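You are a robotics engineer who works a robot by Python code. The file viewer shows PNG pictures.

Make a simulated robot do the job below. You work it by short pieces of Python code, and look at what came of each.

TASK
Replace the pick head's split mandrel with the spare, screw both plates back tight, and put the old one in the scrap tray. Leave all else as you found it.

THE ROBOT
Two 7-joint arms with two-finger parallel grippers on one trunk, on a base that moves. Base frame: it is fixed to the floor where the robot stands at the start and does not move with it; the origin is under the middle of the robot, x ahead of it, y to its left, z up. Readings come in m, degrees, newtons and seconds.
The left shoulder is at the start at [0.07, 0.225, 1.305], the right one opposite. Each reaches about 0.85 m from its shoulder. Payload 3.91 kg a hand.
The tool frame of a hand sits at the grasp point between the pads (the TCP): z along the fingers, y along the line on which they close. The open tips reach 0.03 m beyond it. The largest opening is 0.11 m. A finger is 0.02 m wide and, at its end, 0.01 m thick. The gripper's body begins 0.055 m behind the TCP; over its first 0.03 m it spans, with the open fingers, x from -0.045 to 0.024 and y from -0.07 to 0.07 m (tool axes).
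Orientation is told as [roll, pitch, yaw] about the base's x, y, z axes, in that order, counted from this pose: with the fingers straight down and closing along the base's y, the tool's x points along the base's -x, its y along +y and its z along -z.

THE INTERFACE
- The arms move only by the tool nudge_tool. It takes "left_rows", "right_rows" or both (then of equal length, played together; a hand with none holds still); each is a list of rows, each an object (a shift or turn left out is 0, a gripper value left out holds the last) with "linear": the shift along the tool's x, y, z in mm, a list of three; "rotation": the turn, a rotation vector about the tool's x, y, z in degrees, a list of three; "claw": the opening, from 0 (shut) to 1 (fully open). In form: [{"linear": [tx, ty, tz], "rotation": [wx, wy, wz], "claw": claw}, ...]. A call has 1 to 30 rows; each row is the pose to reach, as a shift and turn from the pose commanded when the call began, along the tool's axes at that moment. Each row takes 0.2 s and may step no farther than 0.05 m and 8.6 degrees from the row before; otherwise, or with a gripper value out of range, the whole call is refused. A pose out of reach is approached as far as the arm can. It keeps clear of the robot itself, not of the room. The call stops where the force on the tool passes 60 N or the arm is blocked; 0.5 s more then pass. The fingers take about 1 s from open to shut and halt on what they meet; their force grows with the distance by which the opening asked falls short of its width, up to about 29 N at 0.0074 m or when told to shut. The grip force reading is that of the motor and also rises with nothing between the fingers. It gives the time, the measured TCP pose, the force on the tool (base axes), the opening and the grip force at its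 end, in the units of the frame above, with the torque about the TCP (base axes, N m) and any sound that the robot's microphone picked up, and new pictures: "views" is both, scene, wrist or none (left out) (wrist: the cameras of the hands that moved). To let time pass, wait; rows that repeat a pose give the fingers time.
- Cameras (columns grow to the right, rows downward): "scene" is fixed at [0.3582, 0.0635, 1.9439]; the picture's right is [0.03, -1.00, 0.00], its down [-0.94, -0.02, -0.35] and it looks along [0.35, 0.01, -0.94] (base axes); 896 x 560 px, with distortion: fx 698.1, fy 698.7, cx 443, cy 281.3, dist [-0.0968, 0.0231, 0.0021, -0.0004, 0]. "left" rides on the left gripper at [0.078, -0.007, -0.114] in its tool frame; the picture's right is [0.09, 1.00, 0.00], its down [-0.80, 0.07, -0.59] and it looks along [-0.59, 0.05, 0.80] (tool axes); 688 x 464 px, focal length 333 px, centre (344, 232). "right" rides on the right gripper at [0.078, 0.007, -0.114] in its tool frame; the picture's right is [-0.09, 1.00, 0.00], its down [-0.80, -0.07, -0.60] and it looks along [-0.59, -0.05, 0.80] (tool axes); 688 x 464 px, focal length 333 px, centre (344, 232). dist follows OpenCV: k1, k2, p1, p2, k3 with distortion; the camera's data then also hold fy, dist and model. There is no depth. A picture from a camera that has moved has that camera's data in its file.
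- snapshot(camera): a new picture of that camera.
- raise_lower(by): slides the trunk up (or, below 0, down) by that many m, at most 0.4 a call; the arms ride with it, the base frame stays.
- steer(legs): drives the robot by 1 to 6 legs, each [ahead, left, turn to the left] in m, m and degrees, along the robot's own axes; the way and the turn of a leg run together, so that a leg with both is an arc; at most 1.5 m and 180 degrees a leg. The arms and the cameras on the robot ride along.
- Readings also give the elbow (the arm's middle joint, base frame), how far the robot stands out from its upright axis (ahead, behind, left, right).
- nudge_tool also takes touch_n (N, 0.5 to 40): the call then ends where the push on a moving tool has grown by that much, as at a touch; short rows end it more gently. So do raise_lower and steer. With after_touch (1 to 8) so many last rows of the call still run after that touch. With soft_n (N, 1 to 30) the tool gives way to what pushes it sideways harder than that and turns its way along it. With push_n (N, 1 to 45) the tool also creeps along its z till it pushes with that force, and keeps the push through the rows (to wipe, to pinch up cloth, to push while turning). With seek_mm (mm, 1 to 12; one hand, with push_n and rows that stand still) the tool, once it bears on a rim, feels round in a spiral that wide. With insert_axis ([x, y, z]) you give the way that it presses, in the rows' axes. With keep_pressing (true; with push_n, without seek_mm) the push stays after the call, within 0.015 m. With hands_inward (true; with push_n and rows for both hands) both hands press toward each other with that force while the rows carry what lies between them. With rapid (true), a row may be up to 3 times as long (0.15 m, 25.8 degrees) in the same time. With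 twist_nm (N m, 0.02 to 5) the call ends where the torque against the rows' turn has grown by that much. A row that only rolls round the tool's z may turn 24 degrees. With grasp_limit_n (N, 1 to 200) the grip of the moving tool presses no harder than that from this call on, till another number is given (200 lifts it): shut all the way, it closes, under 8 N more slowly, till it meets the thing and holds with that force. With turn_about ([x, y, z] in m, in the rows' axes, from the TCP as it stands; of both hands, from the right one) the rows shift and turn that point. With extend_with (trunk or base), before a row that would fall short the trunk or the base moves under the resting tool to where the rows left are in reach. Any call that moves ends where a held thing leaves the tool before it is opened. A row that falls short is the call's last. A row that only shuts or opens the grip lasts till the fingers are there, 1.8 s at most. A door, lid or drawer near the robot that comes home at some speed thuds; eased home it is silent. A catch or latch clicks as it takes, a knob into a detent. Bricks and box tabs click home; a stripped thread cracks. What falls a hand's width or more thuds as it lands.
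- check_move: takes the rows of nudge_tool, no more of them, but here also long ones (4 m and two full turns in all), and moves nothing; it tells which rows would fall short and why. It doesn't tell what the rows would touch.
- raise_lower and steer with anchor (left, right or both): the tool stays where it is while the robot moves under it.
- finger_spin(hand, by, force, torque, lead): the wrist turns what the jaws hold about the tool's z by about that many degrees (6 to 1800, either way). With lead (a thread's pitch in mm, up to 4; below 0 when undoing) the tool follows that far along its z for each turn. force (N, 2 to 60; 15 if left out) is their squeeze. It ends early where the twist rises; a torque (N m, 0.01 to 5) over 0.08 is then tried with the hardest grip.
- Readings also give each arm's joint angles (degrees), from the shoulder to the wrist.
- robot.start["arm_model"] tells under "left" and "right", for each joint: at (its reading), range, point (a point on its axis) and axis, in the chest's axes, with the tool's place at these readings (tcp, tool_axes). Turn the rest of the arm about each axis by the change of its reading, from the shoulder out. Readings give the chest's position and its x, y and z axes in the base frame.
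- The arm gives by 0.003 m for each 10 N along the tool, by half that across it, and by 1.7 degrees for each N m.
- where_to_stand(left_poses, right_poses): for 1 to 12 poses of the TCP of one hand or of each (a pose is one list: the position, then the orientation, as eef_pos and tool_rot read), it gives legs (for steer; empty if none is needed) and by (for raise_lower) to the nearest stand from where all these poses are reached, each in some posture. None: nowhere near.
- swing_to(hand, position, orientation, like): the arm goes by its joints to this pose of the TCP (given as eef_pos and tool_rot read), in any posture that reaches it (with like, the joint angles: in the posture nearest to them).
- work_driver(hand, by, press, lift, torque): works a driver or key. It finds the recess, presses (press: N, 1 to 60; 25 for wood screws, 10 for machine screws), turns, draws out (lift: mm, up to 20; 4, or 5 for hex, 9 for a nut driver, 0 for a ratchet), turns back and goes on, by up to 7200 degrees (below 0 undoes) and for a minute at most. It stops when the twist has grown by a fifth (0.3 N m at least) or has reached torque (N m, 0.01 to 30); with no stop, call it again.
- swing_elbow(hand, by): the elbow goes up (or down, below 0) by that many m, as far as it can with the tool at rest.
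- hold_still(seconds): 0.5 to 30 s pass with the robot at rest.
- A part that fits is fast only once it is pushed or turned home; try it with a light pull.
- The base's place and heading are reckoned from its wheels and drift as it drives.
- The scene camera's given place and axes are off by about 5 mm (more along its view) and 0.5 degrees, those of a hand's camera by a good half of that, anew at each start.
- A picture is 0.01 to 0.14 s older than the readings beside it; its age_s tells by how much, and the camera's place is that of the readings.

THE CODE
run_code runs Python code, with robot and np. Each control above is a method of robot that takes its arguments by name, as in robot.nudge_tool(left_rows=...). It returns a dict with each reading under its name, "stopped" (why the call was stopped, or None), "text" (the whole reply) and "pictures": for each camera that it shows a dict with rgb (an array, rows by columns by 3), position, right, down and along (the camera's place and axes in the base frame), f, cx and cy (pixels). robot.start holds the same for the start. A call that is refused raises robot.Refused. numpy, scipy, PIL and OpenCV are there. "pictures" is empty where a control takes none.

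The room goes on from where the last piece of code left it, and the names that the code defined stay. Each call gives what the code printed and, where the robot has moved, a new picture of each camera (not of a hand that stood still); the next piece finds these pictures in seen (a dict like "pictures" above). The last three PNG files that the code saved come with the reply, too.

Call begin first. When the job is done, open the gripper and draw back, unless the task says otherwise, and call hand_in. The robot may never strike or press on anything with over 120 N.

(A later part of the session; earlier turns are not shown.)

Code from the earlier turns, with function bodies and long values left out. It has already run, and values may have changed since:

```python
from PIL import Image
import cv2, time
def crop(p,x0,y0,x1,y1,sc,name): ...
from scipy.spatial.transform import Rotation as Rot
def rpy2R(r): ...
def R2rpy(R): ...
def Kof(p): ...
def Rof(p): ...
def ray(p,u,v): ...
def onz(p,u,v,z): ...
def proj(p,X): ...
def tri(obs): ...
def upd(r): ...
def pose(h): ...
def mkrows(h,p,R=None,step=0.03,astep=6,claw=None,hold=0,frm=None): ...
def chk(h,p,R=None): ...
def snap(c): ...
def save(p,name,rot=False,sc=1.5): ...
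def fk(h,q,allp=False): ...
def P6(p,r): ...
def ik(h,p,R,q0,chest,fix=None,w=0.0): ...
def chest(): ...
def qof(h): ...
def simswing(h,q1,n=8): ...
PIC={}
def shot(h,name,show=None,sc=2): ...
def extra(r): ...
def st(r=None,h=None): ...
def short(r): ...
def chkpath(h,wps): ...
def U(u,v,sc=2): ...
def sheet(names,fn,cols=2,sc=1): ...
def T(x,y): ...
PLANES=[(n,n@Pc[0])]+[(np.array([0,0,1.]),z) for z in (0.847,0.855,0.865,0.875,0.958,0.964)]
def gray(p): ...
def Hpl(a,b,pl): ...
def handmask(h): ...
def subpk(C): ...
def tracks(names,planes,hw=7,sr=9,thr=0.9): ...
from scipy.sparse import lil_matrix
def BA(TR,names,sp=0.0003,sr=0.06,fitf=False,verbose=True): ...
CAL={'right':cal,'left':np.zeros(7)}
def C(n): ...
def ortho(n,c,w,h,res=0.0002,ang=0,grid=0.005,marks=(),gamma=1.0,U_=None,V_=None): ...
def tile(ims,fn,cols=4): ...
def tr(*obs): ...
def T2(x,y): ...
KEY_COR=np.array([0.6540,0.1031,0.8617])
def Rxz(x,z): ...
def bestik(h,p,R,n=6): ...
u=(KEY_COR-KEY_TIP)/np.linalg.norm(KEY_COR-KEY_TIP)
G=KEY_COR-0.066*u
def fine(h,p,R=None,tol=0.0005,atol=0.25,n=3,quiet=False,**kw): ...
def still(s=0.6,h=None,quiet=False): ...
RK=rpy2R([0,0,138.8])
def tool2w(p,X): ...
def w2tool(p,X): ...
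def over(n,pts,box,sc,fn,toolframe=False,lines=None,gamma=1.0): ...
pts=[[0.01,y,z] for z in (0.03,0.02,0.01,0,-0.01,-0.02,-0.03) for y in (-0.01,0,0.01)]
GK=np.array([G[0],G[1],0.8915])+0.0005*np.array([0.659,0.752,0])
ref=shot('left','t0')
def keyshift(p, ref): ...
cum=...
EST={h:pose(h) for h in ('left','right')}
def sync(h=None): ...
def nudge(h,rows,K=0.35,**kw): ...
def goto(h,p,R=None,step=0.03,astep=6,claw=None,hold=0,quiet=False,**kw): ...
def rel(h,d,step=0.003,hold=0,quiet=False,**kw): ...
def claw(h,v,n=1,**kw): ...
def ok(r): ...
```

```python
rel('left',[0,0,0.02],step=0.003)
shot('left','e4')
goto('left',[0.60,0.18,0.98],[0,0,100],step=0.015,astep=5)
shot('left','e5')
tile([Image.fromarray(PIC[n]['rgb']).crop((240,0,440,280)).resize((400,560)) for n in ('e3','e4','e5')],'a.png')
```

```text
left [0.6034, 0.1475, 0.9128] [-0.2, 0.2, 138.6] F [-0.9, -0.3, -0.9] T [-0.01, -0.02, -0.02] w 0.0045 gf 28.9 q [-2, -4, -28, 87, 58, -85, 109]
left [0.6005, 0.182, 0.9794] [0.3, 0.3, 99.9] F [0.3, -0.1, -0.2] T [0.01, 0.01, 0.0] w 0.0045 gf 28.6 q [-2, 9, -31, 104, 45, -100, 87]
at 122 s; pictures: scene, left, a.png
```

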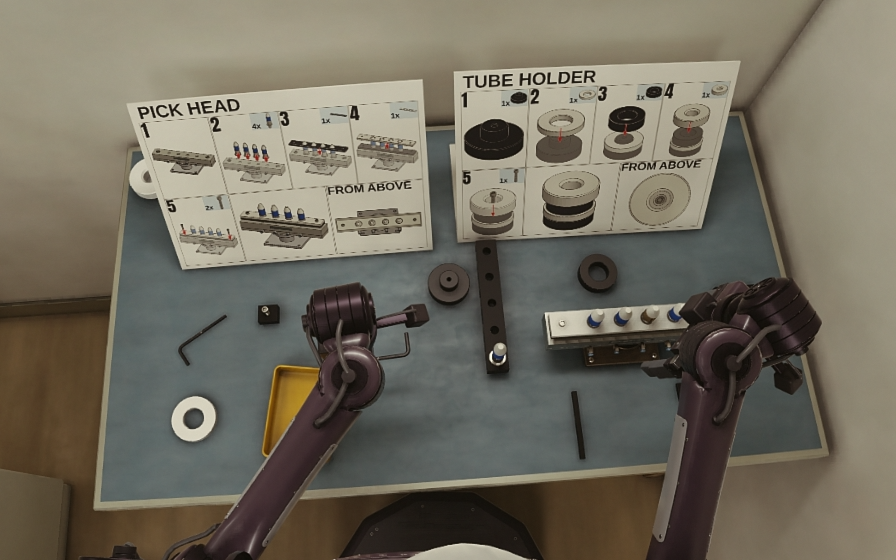

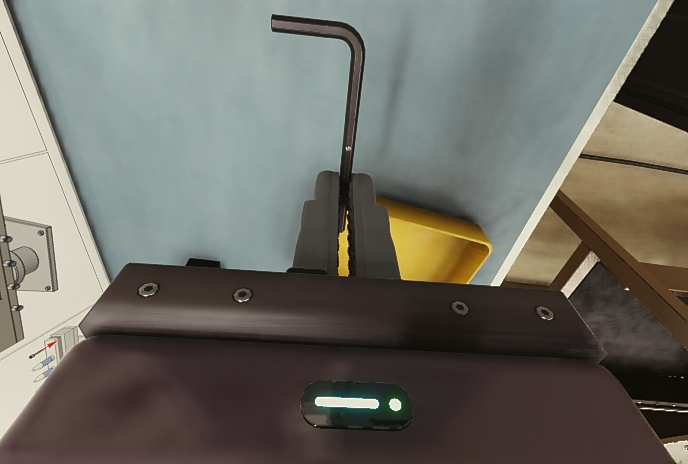

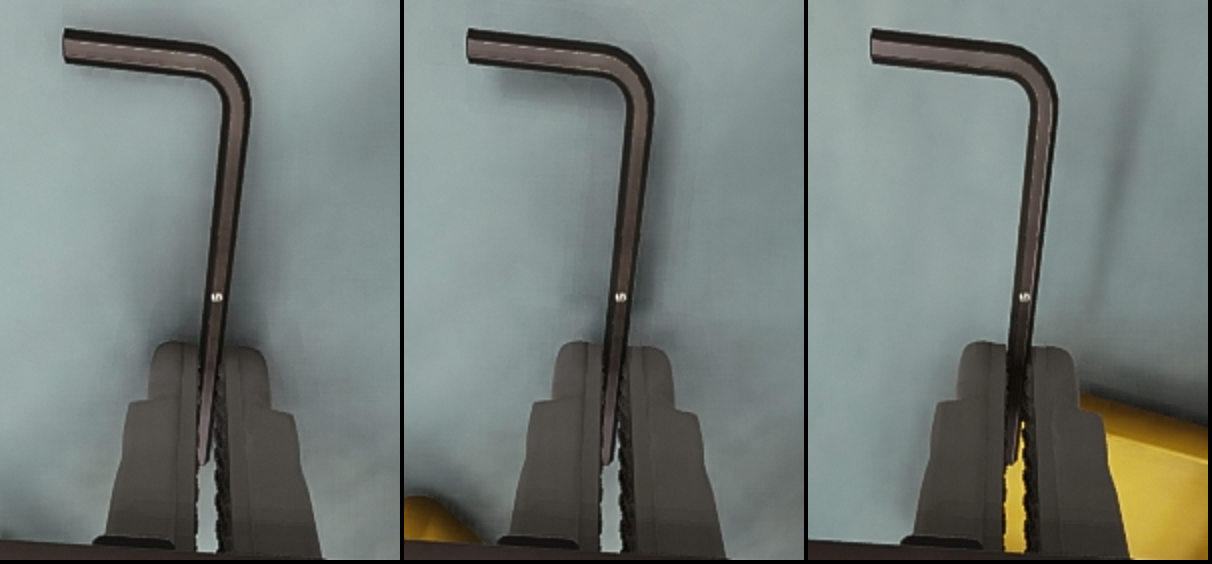

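```python
sync('right')
HA=6.1; eL=np.array([-np.sin(np.radians(HA)),np.cos(np.radians(HA)),0]); eF=np.array([np.cos(np.radians(HA)),np.sin(np.radians(HA)),0]); ez=np.array([0,0,1.])
SLp=np.array([0.6622,-0.1113,0.965]);SRp=np.array([0.6852,-0.3249,0.965])
def at(p,z): return np.array([p[0],p[1],z])
seq=[(at(SRp+0.05*eL,1.06),[0,0,96.1],None),(at(SRp+0.05*eL,0.98),[0,0,96.1],'f0'),(at(SRp,0.985),[0,0,96.1],'f1'),(at(SRp+0.1*eL,0.98),[0,0,96.1],'f2'),(at(SLp,0.985),[0,0,96.1],'f3'),(at(SLp+0.05*eL,0.985),[0,0,96.1],'f4'),(at(SLp+0.05*eL,1.04),[0,0,96.1],'f5')]
for p,rr,n in seq:
    r=goto('right',p,rr,step=0.02)
    if not ok(r): break
    if n: still(0.5,quiet=True); shot('right',n)
sheet([k for k in PIC if k[0]=='f'],'a.png')
tile([ortho('f0',SRp,0.024,0.024,0.00005,grid=0.005),ortho('f4',SLp,0.024,0.024,0.00005,grid=0.005),ortho('f1',SRp,0.024,0.024,0.00005,grid=0.005),ortho('f3',SLp,0.024,0.024,0.00005,grid=0.005)],'b.png',2)
```

```text
right [0.679, -0.2741, 1.0599] [0.1, -0.2, 95.9] F [0.5, 0.2, 0.1] T [-0.03, -0.01, 0.02] w 0.1097 gf 0.2 q [8, 8, 6, 101, 22, -111, -123]
right [0.6796, -0.2748, 0.9818] [-0.1, 0.1, 96.3] F [0.2, 0.1, -1.0] T [-0.03, -0.01, -0.03] w 0.1097 gf 0.0 q [6, 4, 9, 91, 20, -98, -125]
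right [0.6859, -0.3262, 0.9871] [0.0, -0.1, 96.0] F [0.9, 0.3, -0.1] T [0.0, 0.01, 0.02] w 0.1097 gf 0.1 q [9, 5, 16, 87, 17, -98, -129]
right [0.6725, -0.2251, 0.9796] [0.0, 0.0, 96.0] F [0.2, 0.3, 0.8] T [-0.04, -0.01, 0.01] w 0.1097 gf 0.0 q [4, 4, 0, 94, 27, -98, -123]
right [0.6627, -0.1092, 0.9846] [0.0, 0.0, 96.0] F [-1.1, -0.5, 0.1] T [-0.01, 0.01, 0.04] w 0.1097 gf 0.0 q [3, 4, -18, 96, 29, -99, -107]
right [0.6578, -0.0621, 0.985] [0.1, 0.0, 96.0] F [-0.1, -0.7, 0.9] T [0.05, -0.01, 0.02] w 0.1097 gf 0.1 q [5, 3, -25, 94, 30, -99, -101]
right [0.6577, -0.0619, 1.0412] [0.0, 0.0, 96.1] F [0.2, -0.1, -0.7] T [-0.02, 0.01, -0.01] w 0.1097 gf 0.0 q [8, 7, -29, 102, 32, -109, -99]
at 135 s; pictures: scene, right, a.png, b.png
```

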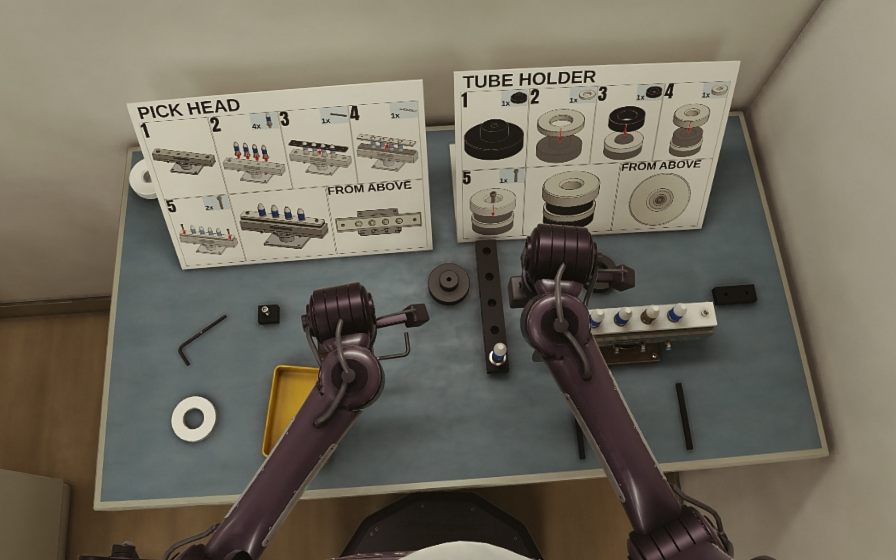

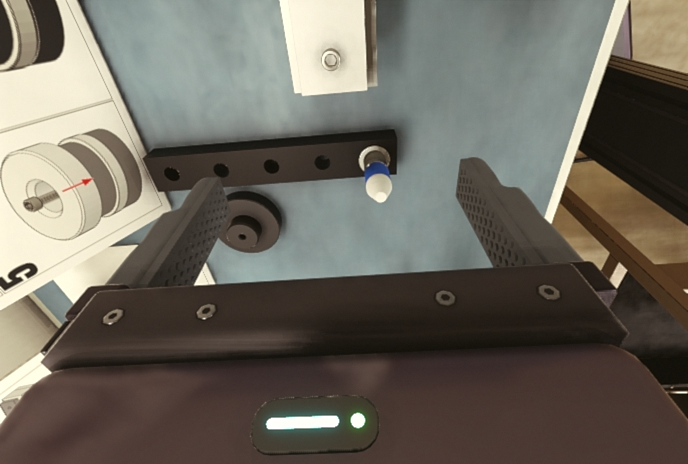

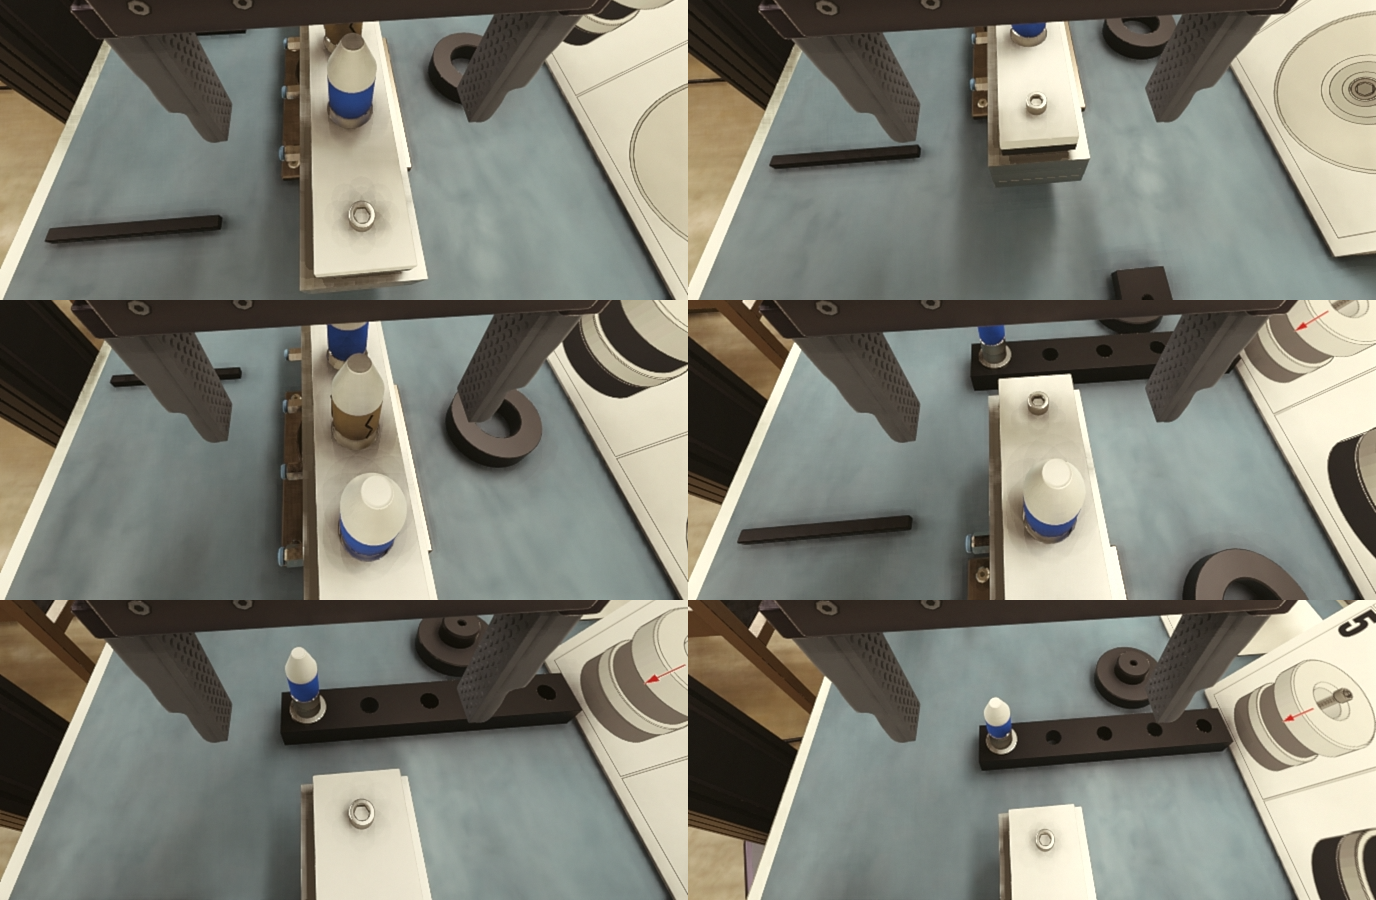

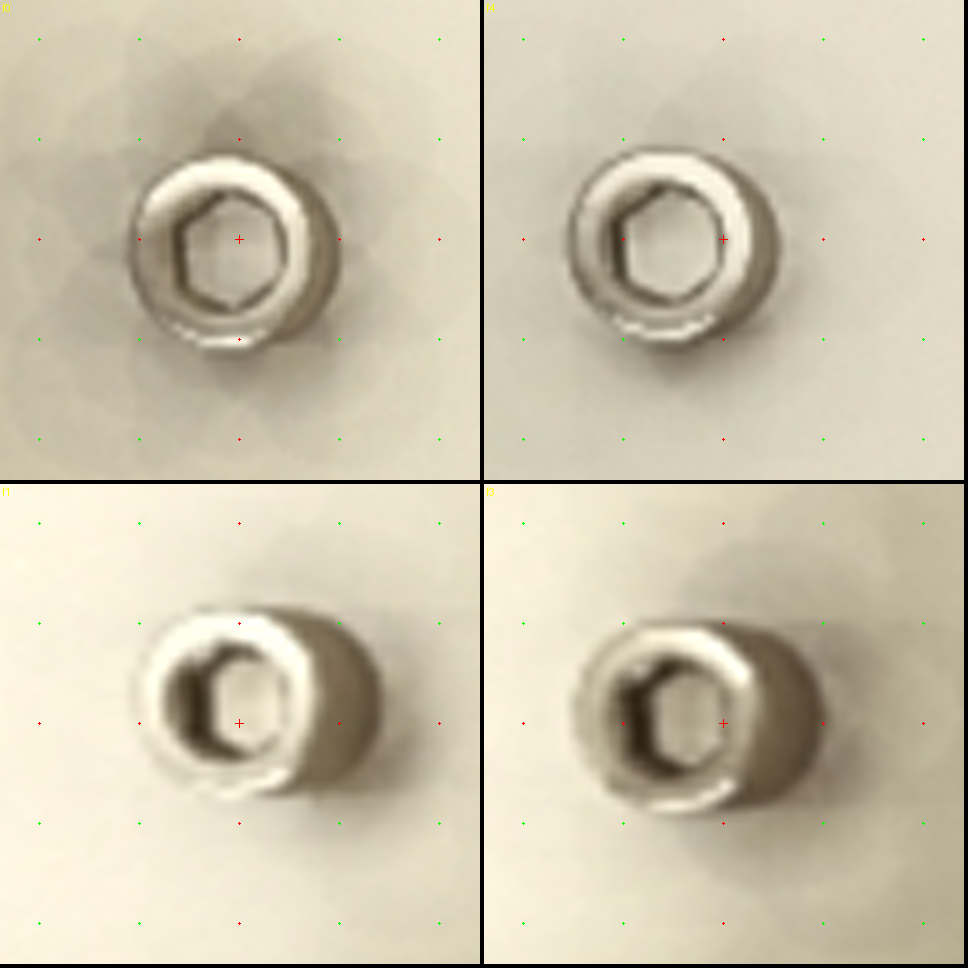

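```python
print('table right edge',onz(C('h0'),*U(880,474),0.86),onz(C('h0'),*U(1278,926),0.86))
print('block',onz(C('h0'),*U(943,786),0.875),onz(C('h0'),*U(1006,774),0.875))
path=[([0.56,-0.12,1.04],[0,0,96]),([0.55,-0.22,0.94],[0,0,70]),([0.55,-0.22,0.94],[0,0,0]),([0.55,-0.22,0.94],[0,0,-70]),([0.56,-0.22,1.05],[0,0,-84]),([0.665,-0.14,1.05],[0,0,-84])]
print(chkpath('right',path))
```

```text
table right edge [ 1.1107 -0.4857  0.86  ] [ 0.6767 -0.5249  0.86  ]
block [ 0.7486 -0.3983  0.875 ] [ 0.7524 -0.4343  0.875 ]
right hand would fall short: row 5, 6 (row 5: the arm would meet the robot's body; short by 0.033 m and 102.0 degrees; another posture of the arm reaches the last pose; with extend_with the robot looks for a place from which the rows are in reach)
at 135 s; pictures: scene
```

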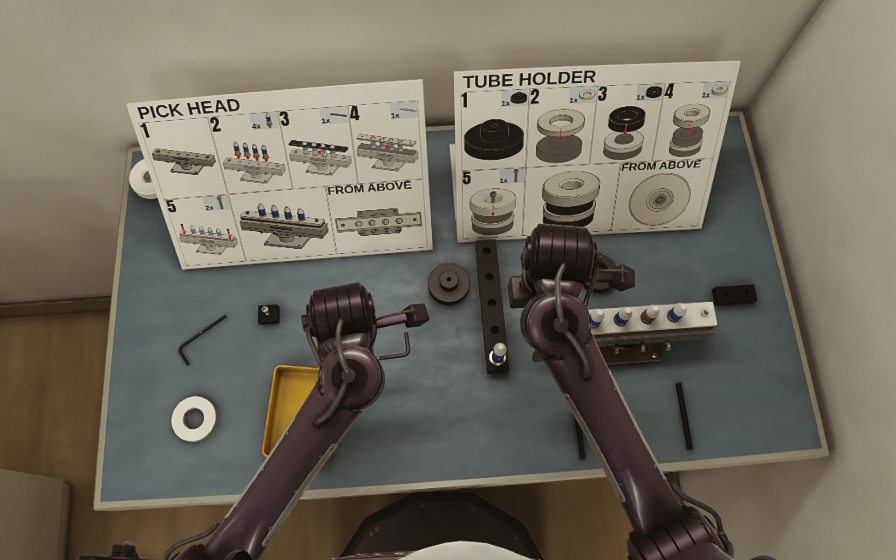

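```python
path=[([0.55,-0.12,1.045],[0,0,96]),([0.54,-0.2,0.94],[0,0,70]),([0.54,-0.22,0.94],[0,0,0])]
for p,rr in path:
    r=goto('right',p,rr,claw=0.0)
    if not ok(r): break
shot('right','g0')
over('g0',pts,(280,150,410,290),7,'a.png',True,gamma=0.7)
print(chkpath('right',[([0.54,-0.22,0.94],[0,0,-70]),([0.56,-0.22,1.05],[0,0,-84]),([0.665,-0.14,1.05],[0,0,-84])]))
```

```text
right [0.5506, -0.121, 1.0438] [-0.1, 0.1, 96.0] F [0.0, 1.7, 0.5] T [-0.01, -0.01, 0.01] w 0.0001 gf 22.7 q [-12, 18, -25, 124, 37, -108, -102]
right [0.5406, -0.2011, 0.9399] [-0.1, 0.2, 70.3] F [-0.7, 0.1, 0.3] T [0.01, 0.02, 0.0] w 0.0001 gf 23.0 q [-20, 1, -4, 110, 44, -89, -109]
right [0.5388, -0.219, 0.9391] [-0.2, 0.3, 0.1] F [0.2, 0.2, 0.1] T [0.01, -0.03, -0.01] w 0.0001 gf 23.0 q [-15, 3, -6, 106, 69, -91, -63]
every row is in reach
at 141 s; pictures: scene, right, a.png
```

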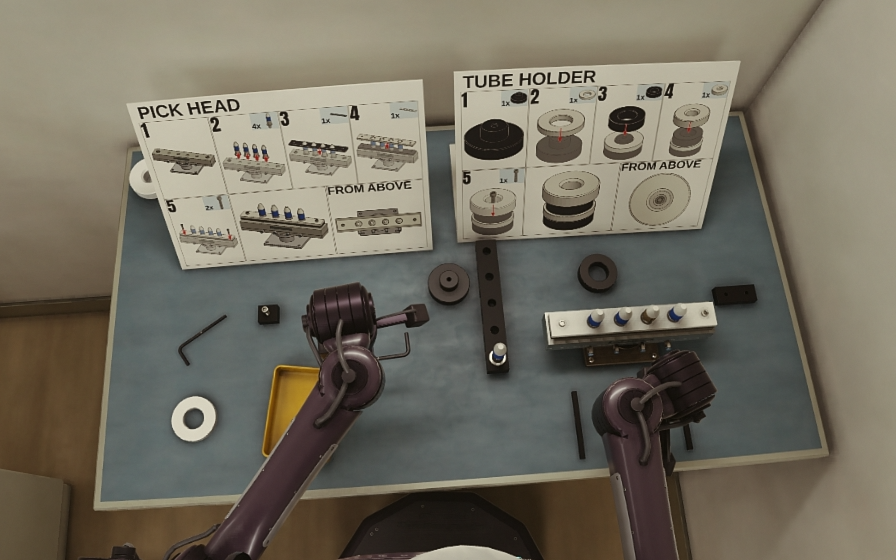

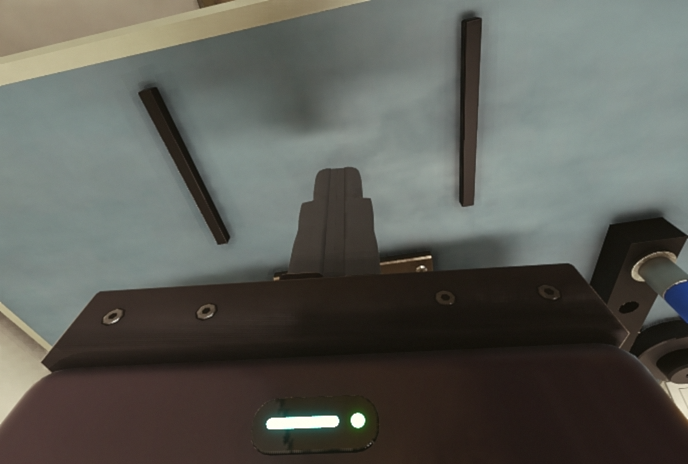

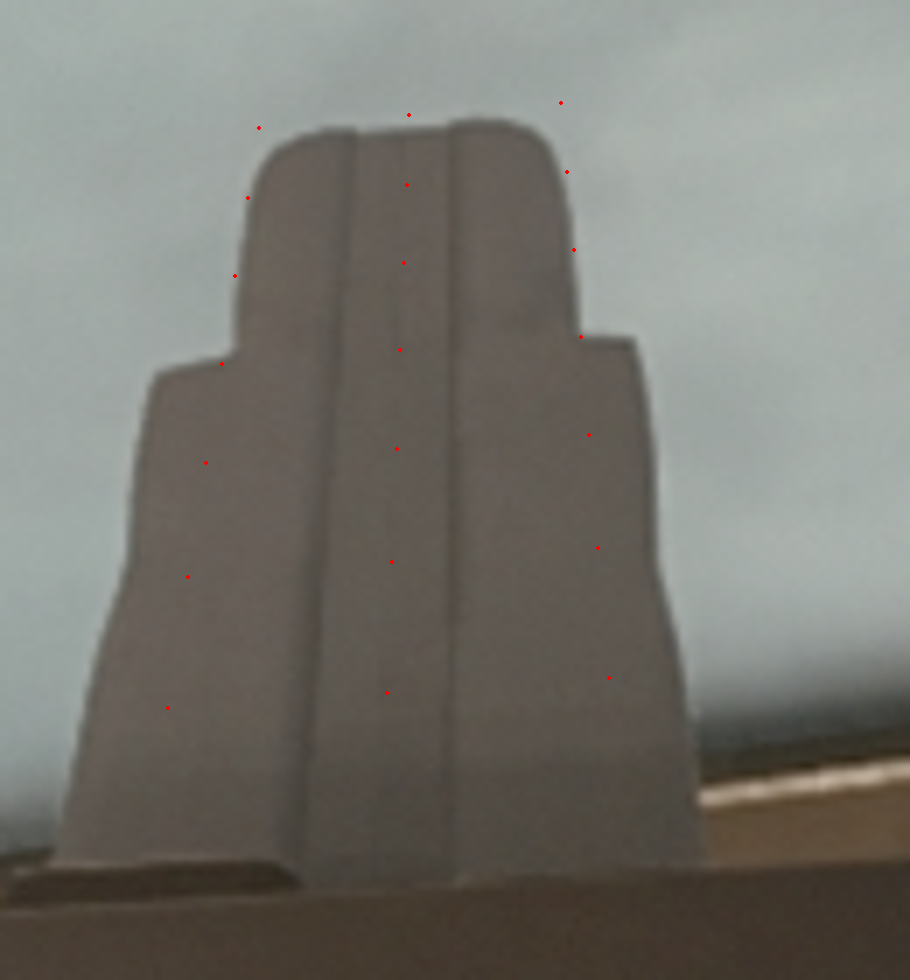

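```python
YN=HA-90
seq=[([0.54,-0.22,0.94],[0,0,-70],None),([0.56,-0.22,1.05],[0,0,YN],'g1'),(at(SLp-0.04*eL,1.05),[0,0,YN],'g2'),(at(SLp-0.12*eL,1.05),[0,0,YN],'g3'),(at(SRp-0.03*eL,1.04),[0,0,YN],'g4'),([0.745,-0.40,1.04],[0,0,YN],'g5')]
for p,rr,n in seq:
    r=goto('right',p,rr,step=0.025)
    if not ok(r): break
    if n: still(0.5,quiet=True); shot('right',n)
print(r['stands out'],r['right_elbow'])
sheet([k for k in PIC if k[0]=='g'],'a.png')
```

```text
right [0.539, -0.2192, 0.9389] [0.3, 0.1, -70.2] F [-0.5, -0.3, 0.4] T [0.0, -0.01, 0.01] w 0.0001 gf 22.7 q [-15, 2, -5, 105, 72, -90, 4]
right [0.5607, -0.2211, 1.048] [0.0, 0.2, -83.7] F [-0.7, -0.2, -0.2] T [0.0, -0.01, 0.0] w 0.0001 gf 22.9 q [-11, 25, -15, 121, 60, -114, 47]
right [0.6665, -0.1515, 1.0513] [0.0, 0.1, -83.7] F [0.8, 0.2, 0.3] T [0.02, -0.02, 0.01] w 0.0001 gf 23.1 q [11, 16, -25, 102, 52, -114, 57]
right [0.6758, -0.2308, 1.0516] [0.0, 0.2, -83.7] F [-0.2, -0.6, 0.3] T [0.04, -0.01, 0.02] w 0.0001 gf 21.9 q [9, 16, -12, 99, 51, -113, 45]
right [0.6863, -0.3547, 1.0402] [0.0, 0.2, -84.1] F [0.4, -0.6, -1.2] T [0.01, -0.04, 0.02] w 0.0001 gf 22.7 q [13, 15, 7, 88, 46, -108, 29]
right [0.7436, -0.4014, 1.0405] [0.1, 0.1, -84.1] F [0.4, -0.6, -0.7] T [0.02, -0.04, 0.02] w 0.0001 gf 22.9 q [27, 15, 12, 69, 41, -102, 26]
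[0.593, 0.265, 0.328, 0.505] [0.4295, -0.2532, 1.195]
at 155 s; pictures: scene, right, a.png
```

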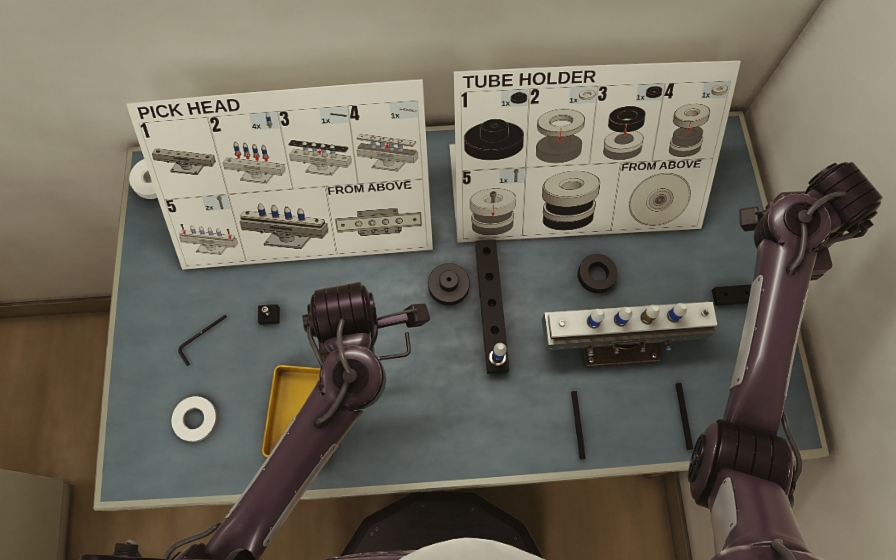

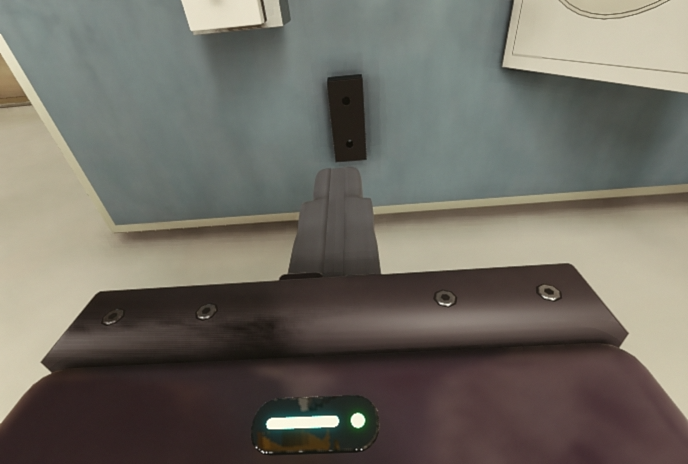

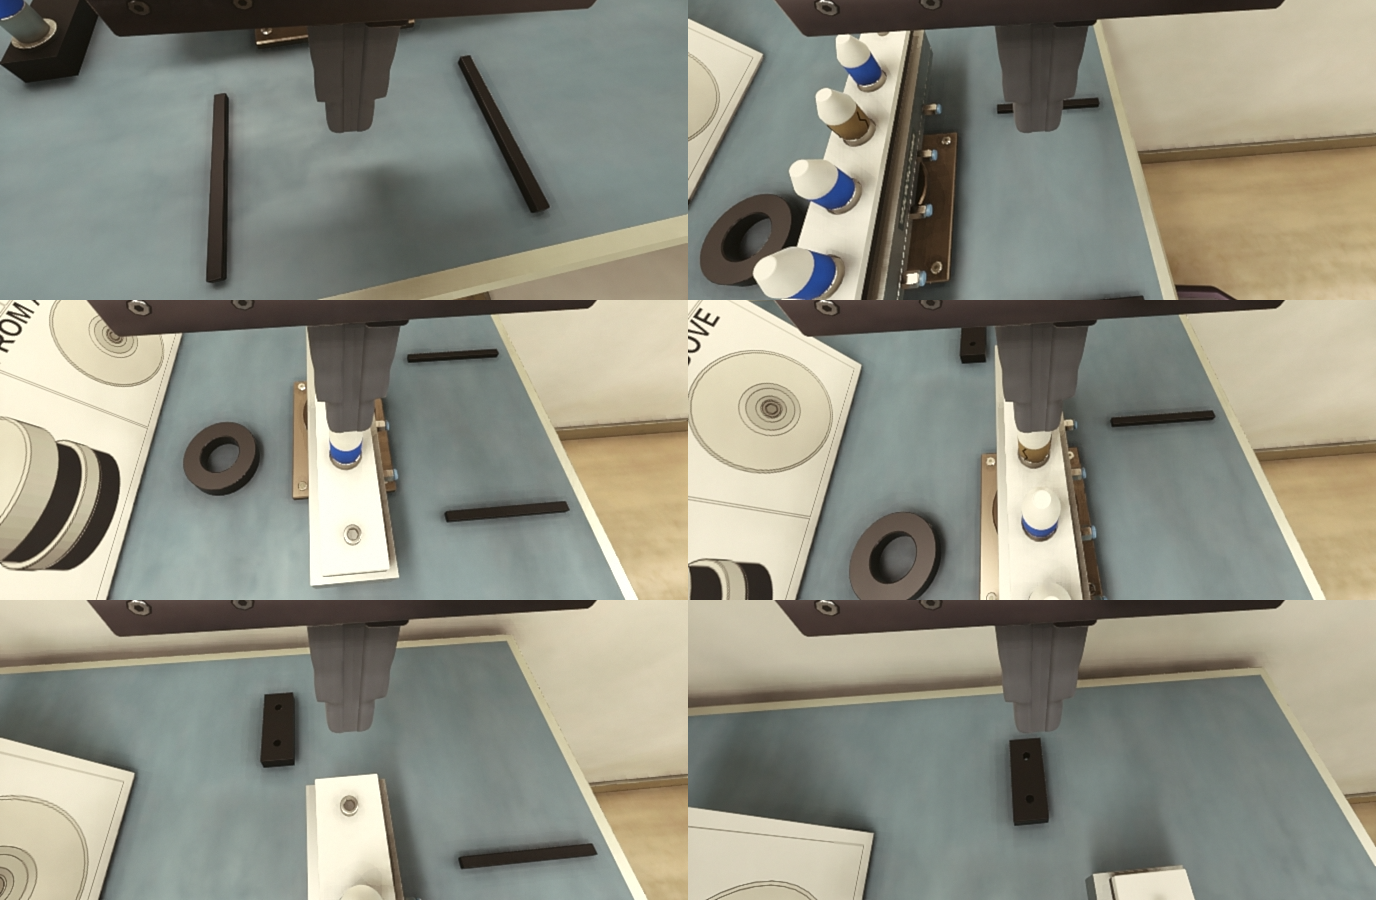

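```python
_hm=handmask
def handmask(h):
    if h=='rightc':
        m=np.ones((464,688),np.uint8)*255
        cv2.fillPoly(m,[np.array([[0,464],[0,340],[90,282],[275,272],[310,160],[368,160],[388,262],[580,255],[688,330],[688,464]])],0); return m
    return _hm(h)
names=['h0','h1']+['c%d'%i for i in range(7)]+['f%d'%i for i in range(6)]+['g%d'%i for i in range(6)]
for n in names:
    if n[0]=='g': PIC[n]['hand']='rightc'
PLANES=[PLANES[0]]+[(np.array([0,0,1.]),z) for z in (0.861,0.868,0.877,0.885,0.958,0.965)]
t0=time.time(); TR=tracks(names,PLANES,sr=10,thr=0.92); print(len(TR),sum(map(len,TR)),time.time()-t0)
for n in names: PIC[n]['hand']='right'
import inspect
_BAx={}
def BA2(TR,names,sp=0.0007,sr=0.08):
    X0=np.array([tri([(C(n),u,v) for n,u,v in t])[0] for t in TR])
    ni={n:i for i,n in enumerate(names)}
    O=np.array([(ti,ni[n],u,v) for ti,t in enumerate(TR) for n,u,v in t]); ti=O[:,0].astype(int); vi=O[:,1].astype(int)
    Rn=np.array([Rof(PIC[n]) for n in names]); on=np.array([PIC[n]['position'] for n in names]); nv=len(names)
    def cams(x):
        dR=Rot.from_rotvec(x[:3],degrees=True).as_matrix(); dt=x[3:6]/1000; pv=x[6:6+6*nv].reshape(nv,6)
        return Rot.from_rotvec(pv[:,:3],degrees=True).as_matrix()@Rn@dR, on+Rn@dt+pv[:,3:]/1000,pv
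    def f(x):
        Rv,ov,pv=cams(x); X=x[6+6*nv:].reshape(-1,3)/1000
        Xc=np.einsum('nij,ni->nj',Rv[vi],X[ti]-ov[vi])
        e=np.c_[Xc[:,0]/Xc[:,2]*333.4+344-O[:,2],Xc[:,1]/Xc[:,2]*333.4+232-O[:,3]]
        er=np.linalg.norm(e,axis=1,keepdims=True)+1e-9; f.er=er
        e=e/er*np.sqrt(np.log1p((er/0.4)**2))*0.4/0.45
        return np.concatenate([e.ravel(),(pv[:,:3]/sr).ravel(),(pv[:,3:]/(sp*1000)).ravel(),x[:3]/0.4,x[3:6]/3])
    x=np.concatenate([CAL[PIC[names[0]]['hand']][:6],np.zeros(6*nv),X0.ravel()*1000])
    m=2*len(O)+6*nv+6; Sp=lil_matrix((m,len(x)),dtype=int)
    for k in range(len(O)):
        Sp[2*k:2*k+2,:6]=1; Sp[2*k:2*k+2,6+6*vi[k]:12+6*vi[k]]=1; Sp[2*k:2*k+2,6+6*nv+3*ti[k]:9+6*nv+3*ti[k]]=1
    b=2*len(O)
    for v in range(nv):
        for j in range(3): Sp[b+3*v+j,6+6*v+j]=1; Sp[b+3*nv+3*v+j,9+6*v+j]=1
    for j in range(6): Sp[b+6*nv+j,j]=1
    from scipy.optimize._numdiff import approx_derivative, group_columns
    import scipy.sparse as sps, scipy.sparse.linalg as spl
    Sp=Sp.tocsr(); g=group_columns(Sp); lam=1e-3
    for it in range(60):
        r0=f(x); J=approx_derivative(f,x,method='2-point',abs_step=1e-4,sparsity=(Sp,g)); H=(J.T@J).tocsc()
        while lam<1e6:
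            dx=spl.spsolve(H+lam*sps.diags(H.diagonal()+1e-6),-J.T@r0)
            if (f(x+dx)**2).sum()<(r0**2).sum(): x=x+dx; lam=max(lam/5,1e-9); break
            lam*=5
    f(x); cov=np.linalg.inv(H.toarray()+1e-9*np.eye(len(x)))[:6,:6]; Rv,ov,pv=cams(x)
    print('dR',x[:3],'dt',x[3:6],'sd',np.sqrt(np.diag(cov)),'med',np.median(f.er),'frac>1',(f.er>1).mean())
    for i,n in enumerate(names): print(n,np.round(pv[i],2),(vi==i).sum())
    return np.r_[x[:6],0],{n:(Rv[i],ov[i]) for i,n in enumerate(names)},x[6+6*nv:].reshape(-1,3)/1000
cal3,CAMS,XX=BA2(TR,names)
```

```text
388 1872 26.315187215805054
dR [ 0.1547  0.0362 -0.2109] dt [2.2534 0.038  2.6668] sd [0.0332 0.061  0.071  0.2175 0.904  1.141 ] med 0.1844410696613716 frac>1 0.12126068376068376
h0 [ 0.05  0.05  0.01  0.92  0.65 -0.74] 160
h1 [-0.05  0.04 -0.05  0.53 -0.43 -0.11] 70
c0 [ 0.    0.01 -0.    0.32  0.69  0.43] 95
c1 [0.08 0.03 0.02 0.09 0.46 0.31] 79
c2 [-0.01  0.02 -0.   -0.19 -0.24 -0.2 ] 108
c3 [ 0.03 -0.03 -0.04  0.17  0.05  1.17] 103
c4 [ 0.02 -0.04  0.03  0.44  0.87 -0.28] 168
c5 [ 0.03  0.07 -0.02 -0.89  0.5  -0.63] 98
c6 [ 0.01 -0.02  0.06 -0.59  0.12  0.31] 95
f0 [ 0.02 -0.08 -0.02  0.12 -0.06 -1.58] 61
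f1 [ 0.01  0.08  0.05 -0.6  -0.51  0.62] 61
f2 [ 0.02 -0.    0.02  0.12  1.    0.4 ] 61
f3 [-0.03 -0.04 -0.04 -0.04 -0.59 -0.65] 126
f4 [-0.04 -0.   -0.16  0.51 -0.94 -0.38] 109
f5 [ 0.   -0.13  0.01 -0.15 -0.18  0.91] 166
g0 [ 0.02  0.04  0.01 -0.44 -0.47 -0.36] 46
g1 [-0.05  0.06  0.06 -0.5  -0.16  0.61] 29
g2 [-0.04  0.    0.14  0.03 -0.43  0.5 ] 67
g3 [-0.03 -0.02 -0.    0.8  -0.13 -0.75] 74
g4 [ 0.02 -0.02 -0.   -0.18  0.38  0.33] 70
g5 [-0.01  0.02 -0.02 -0.38 -0.49  0.13] 26
at 155 s; pictures: none, as the robot has not moved
```

```python
CAL['right']=cal3
_C=C
def C(n):
    q=_C(n)
    if isinstance(n,str) and n in CAMS:
        q=dict(q); q['position']=CAMS[n][1]; q['right'],q['down'],q['along']=CAMS[n][0].T
    return q
SLp=np.array([0.6624,-0.1095,0.965]);SRp=np.array([0.6853,-0.3245,0.965])
mk=[(0,0,0.005)]
tile([ortho(n,SLp,0.018,0.018,0.00006,marks=mk,ang=HA) for n in ('f4','f3','g2','c6')]+[ortho(n,SRp,0.018,0.018,0.00006,marks=mk,ang=HA) for n in ('f0','f1','g4','c6')],'a.png',4)
HC=(SLp+SRp)/2
tile([ortho(n,at(HC,0.959),0.28,0.07,0.0002,ang=HA,grid=0.01) for n in ('c6','c0','g2')],'b.png',1)
# side view: vertical plane through the mandrel axes
tile([ortho(n,at(HC,0.96),0.28,0.12,0.0002,grid=0.01,U_=-eL,V_=ez) for n in ('c6','g1')],'c.png',1)
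```

```text
at 155 s; pictures: a.png, b.png, c.png
```

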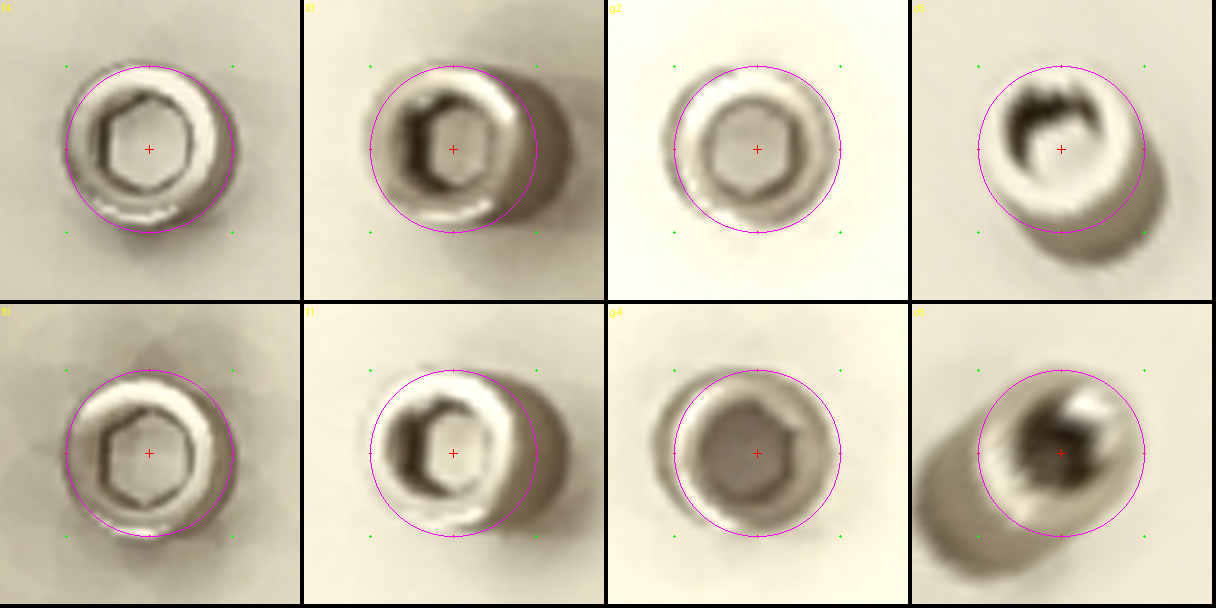

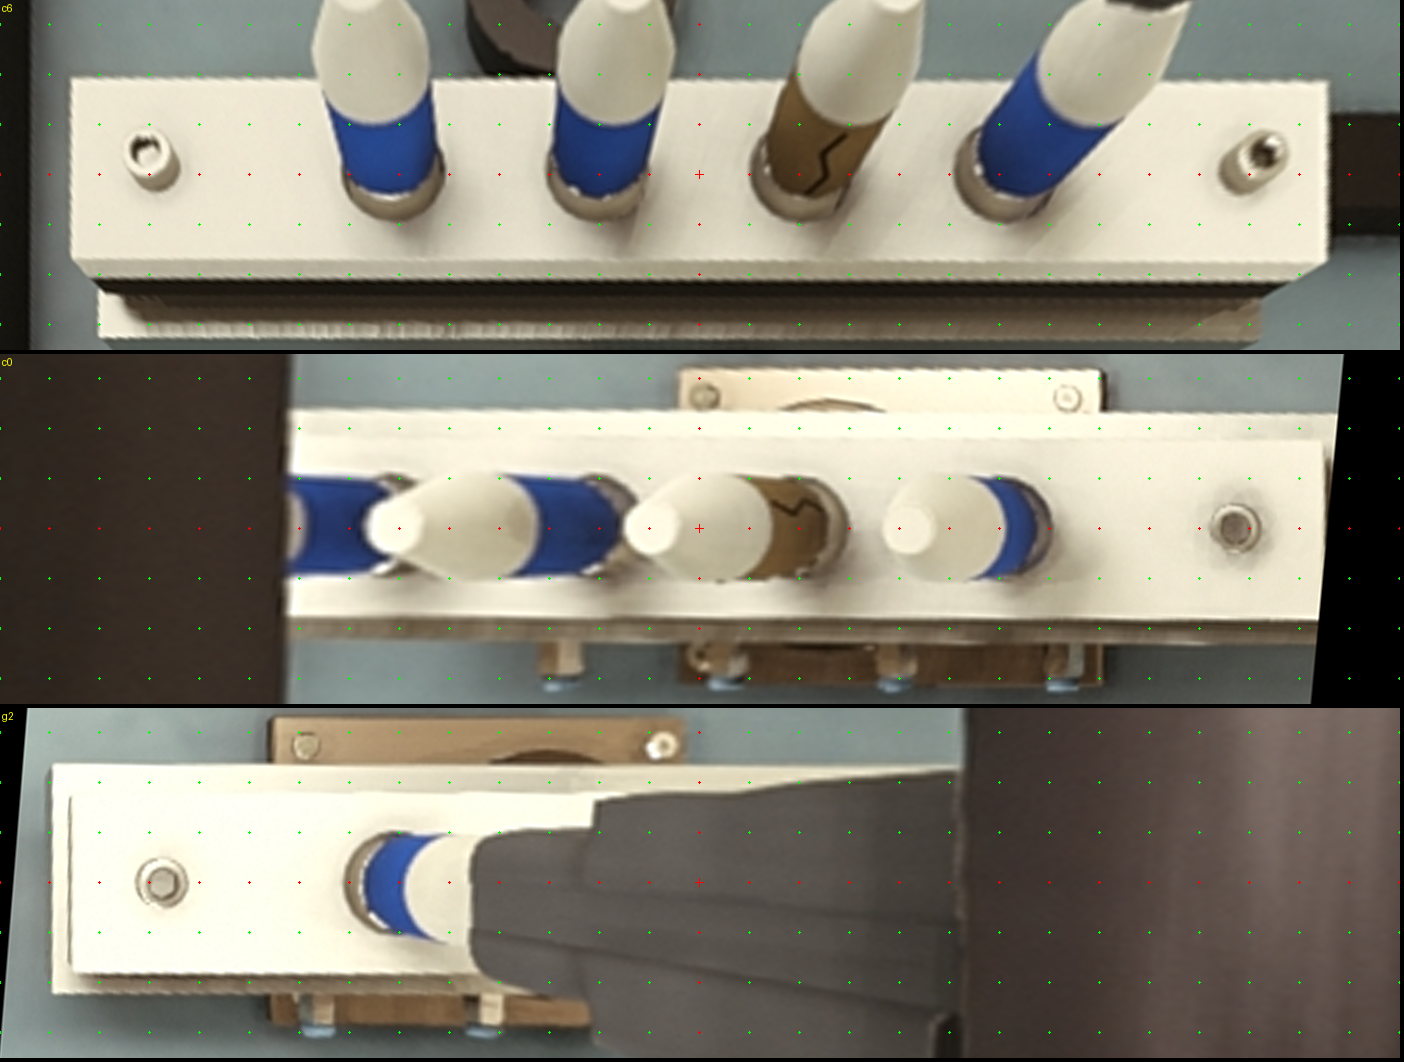

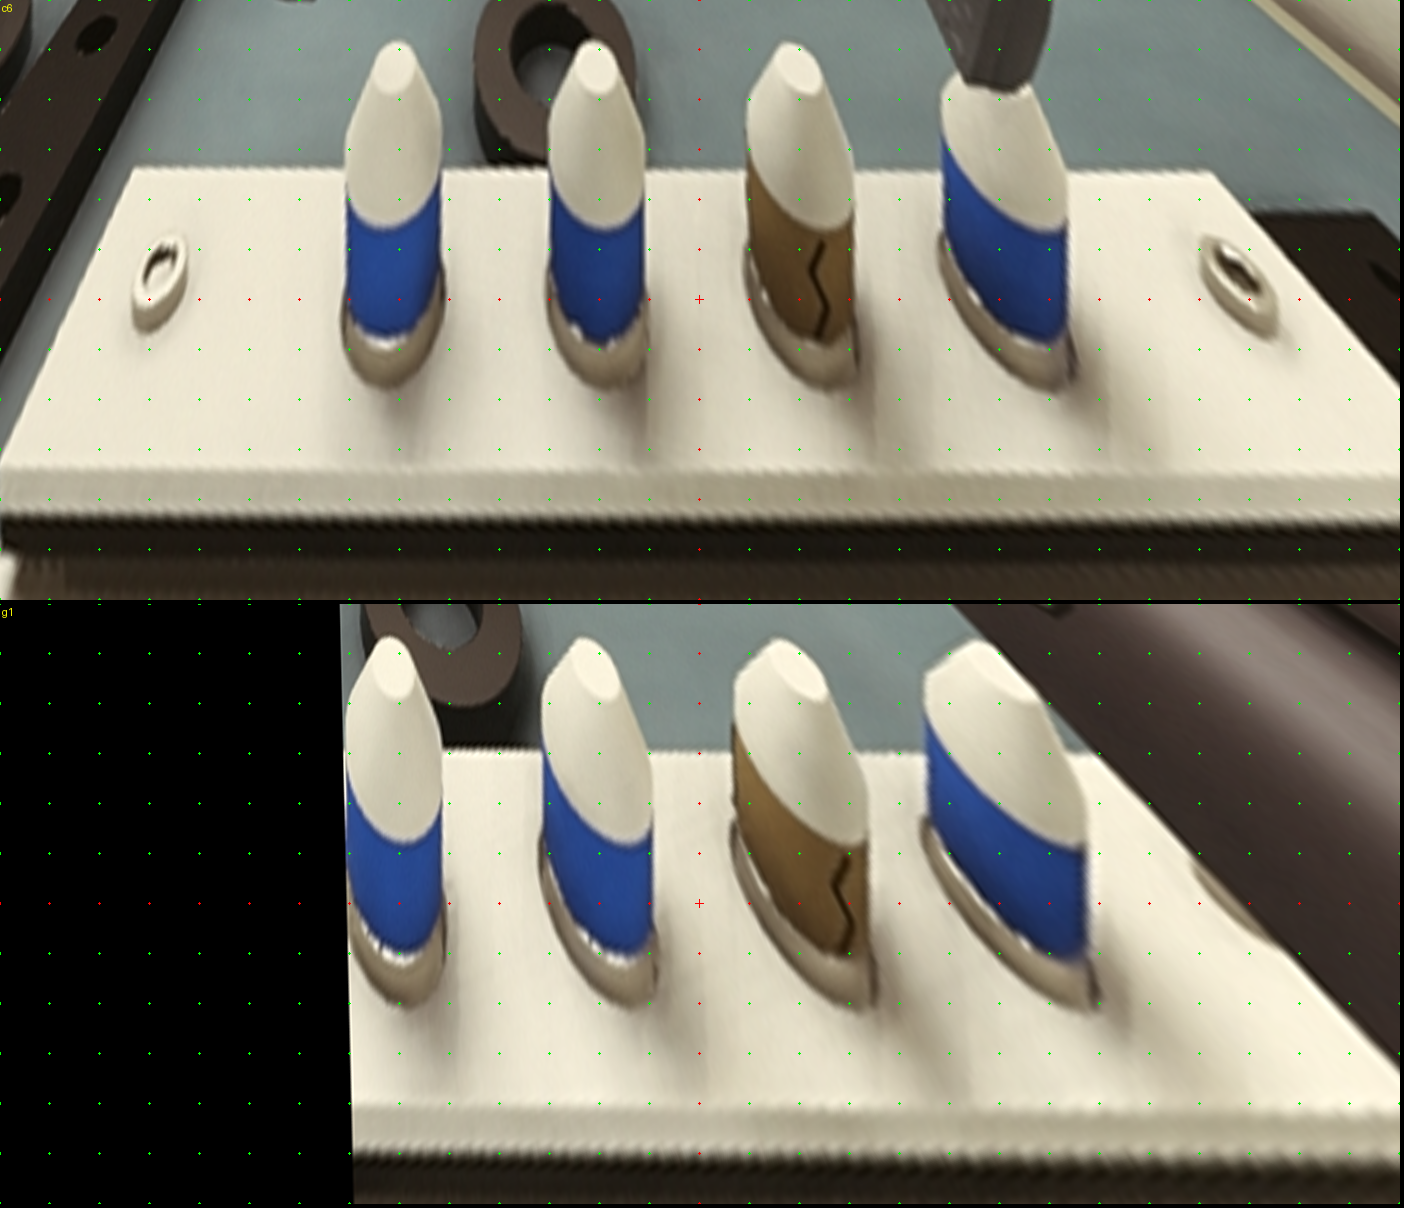

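```python
HA=6.0; eL=np.array([-np.sin(np.radians(HA)),np.cos(np.radians(HA)),0]); eF=np.array([np.cos(np.radians(HA)),np.sin(np.radians(HA)),0]); YN=HA-90; YP=HA+90
SLp=np.array([0.6628,-0.1090,0.9655]);SRp=np.array([0.6853,-0.3241,0.9655]);HC=(SLp+SRp)/2
def ontool(n,u,v,axis,val):
    p=C(n); o,r=ray(p,u,v); o=w2tool(p,o)[0]; r=r@p['Rt']; return o+r*(val-o[axis])/r[axis]
def torth(n,c,w,h,U_,V_,res=0.0001,grid=0.005,**kw):
    p=C(n); return ortho(n,tool2w(p,c)[0],w,h,res,grid=grid,U_=p['Rt']@np.array(U_,float),V_=p['Rt']@np.array(V_,float),**kw)
torth('e5',[0.04,0,0.028],0.08,0.08,[0,1,0],[1,0,0]).save('a.png')
Hc=np.array([0.56,0.10,1.01]); zR=np.array([1,1,0])/2**.5; xR=np.cross([0,0,1],zR); RH=Rxz(xR,zR)
r=goto('right',[0.68,-0.33,1.05],[0,0,YN])
r=goto('right',[0.55,-0.2,1.05],[0,0,YN])
Rm=Rot.from_rotvec(np.array(xR)*-45,degrees=True).as_matrix()@rpy2R([0,0,-50]); print(Rm[:,2])
print(chkpath('right',[([0.54,-0.12,1.04],Rm),(Hc-0.08*zR,RH),(Hc+0.015*zR,RH)]))
print(chkpath('left',[(Hc+0.065*zR+[0,0,0.028],[0,0,45])]))
```

```text
right [0.6793, -0.3302, 1.0503] [0.0, 0.0, -84.2] F [0.0, 1.0, 0.3] T [0.04, 0.03, 0.0] w 0.0001 gf 23.1 q [11, 17, 2, 92, 51, -112, 31]
right [0.55, -0.1999, 1.0495] [-0.1, 0.0, -84.2] F [-1.2, 0.5, 0.5] T [-0.02, 0.02, 0.0] w 0.0001 gf 23.3 q [-13, 25, -18, 124, 58, -113, 53]
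[ 0.5     0.5    -0.7071]
right hand would fall short: row 1, 2, 3 (row 1: the arm would meet the robot's body; short by 0.046 m and 31.0 degrees; another posture of the arm reaches the last pose; with extend_with the robot looks for a place from which the rows are in reach)
every row is in reach
at 158 s; pictures: scene, right, a.png
```

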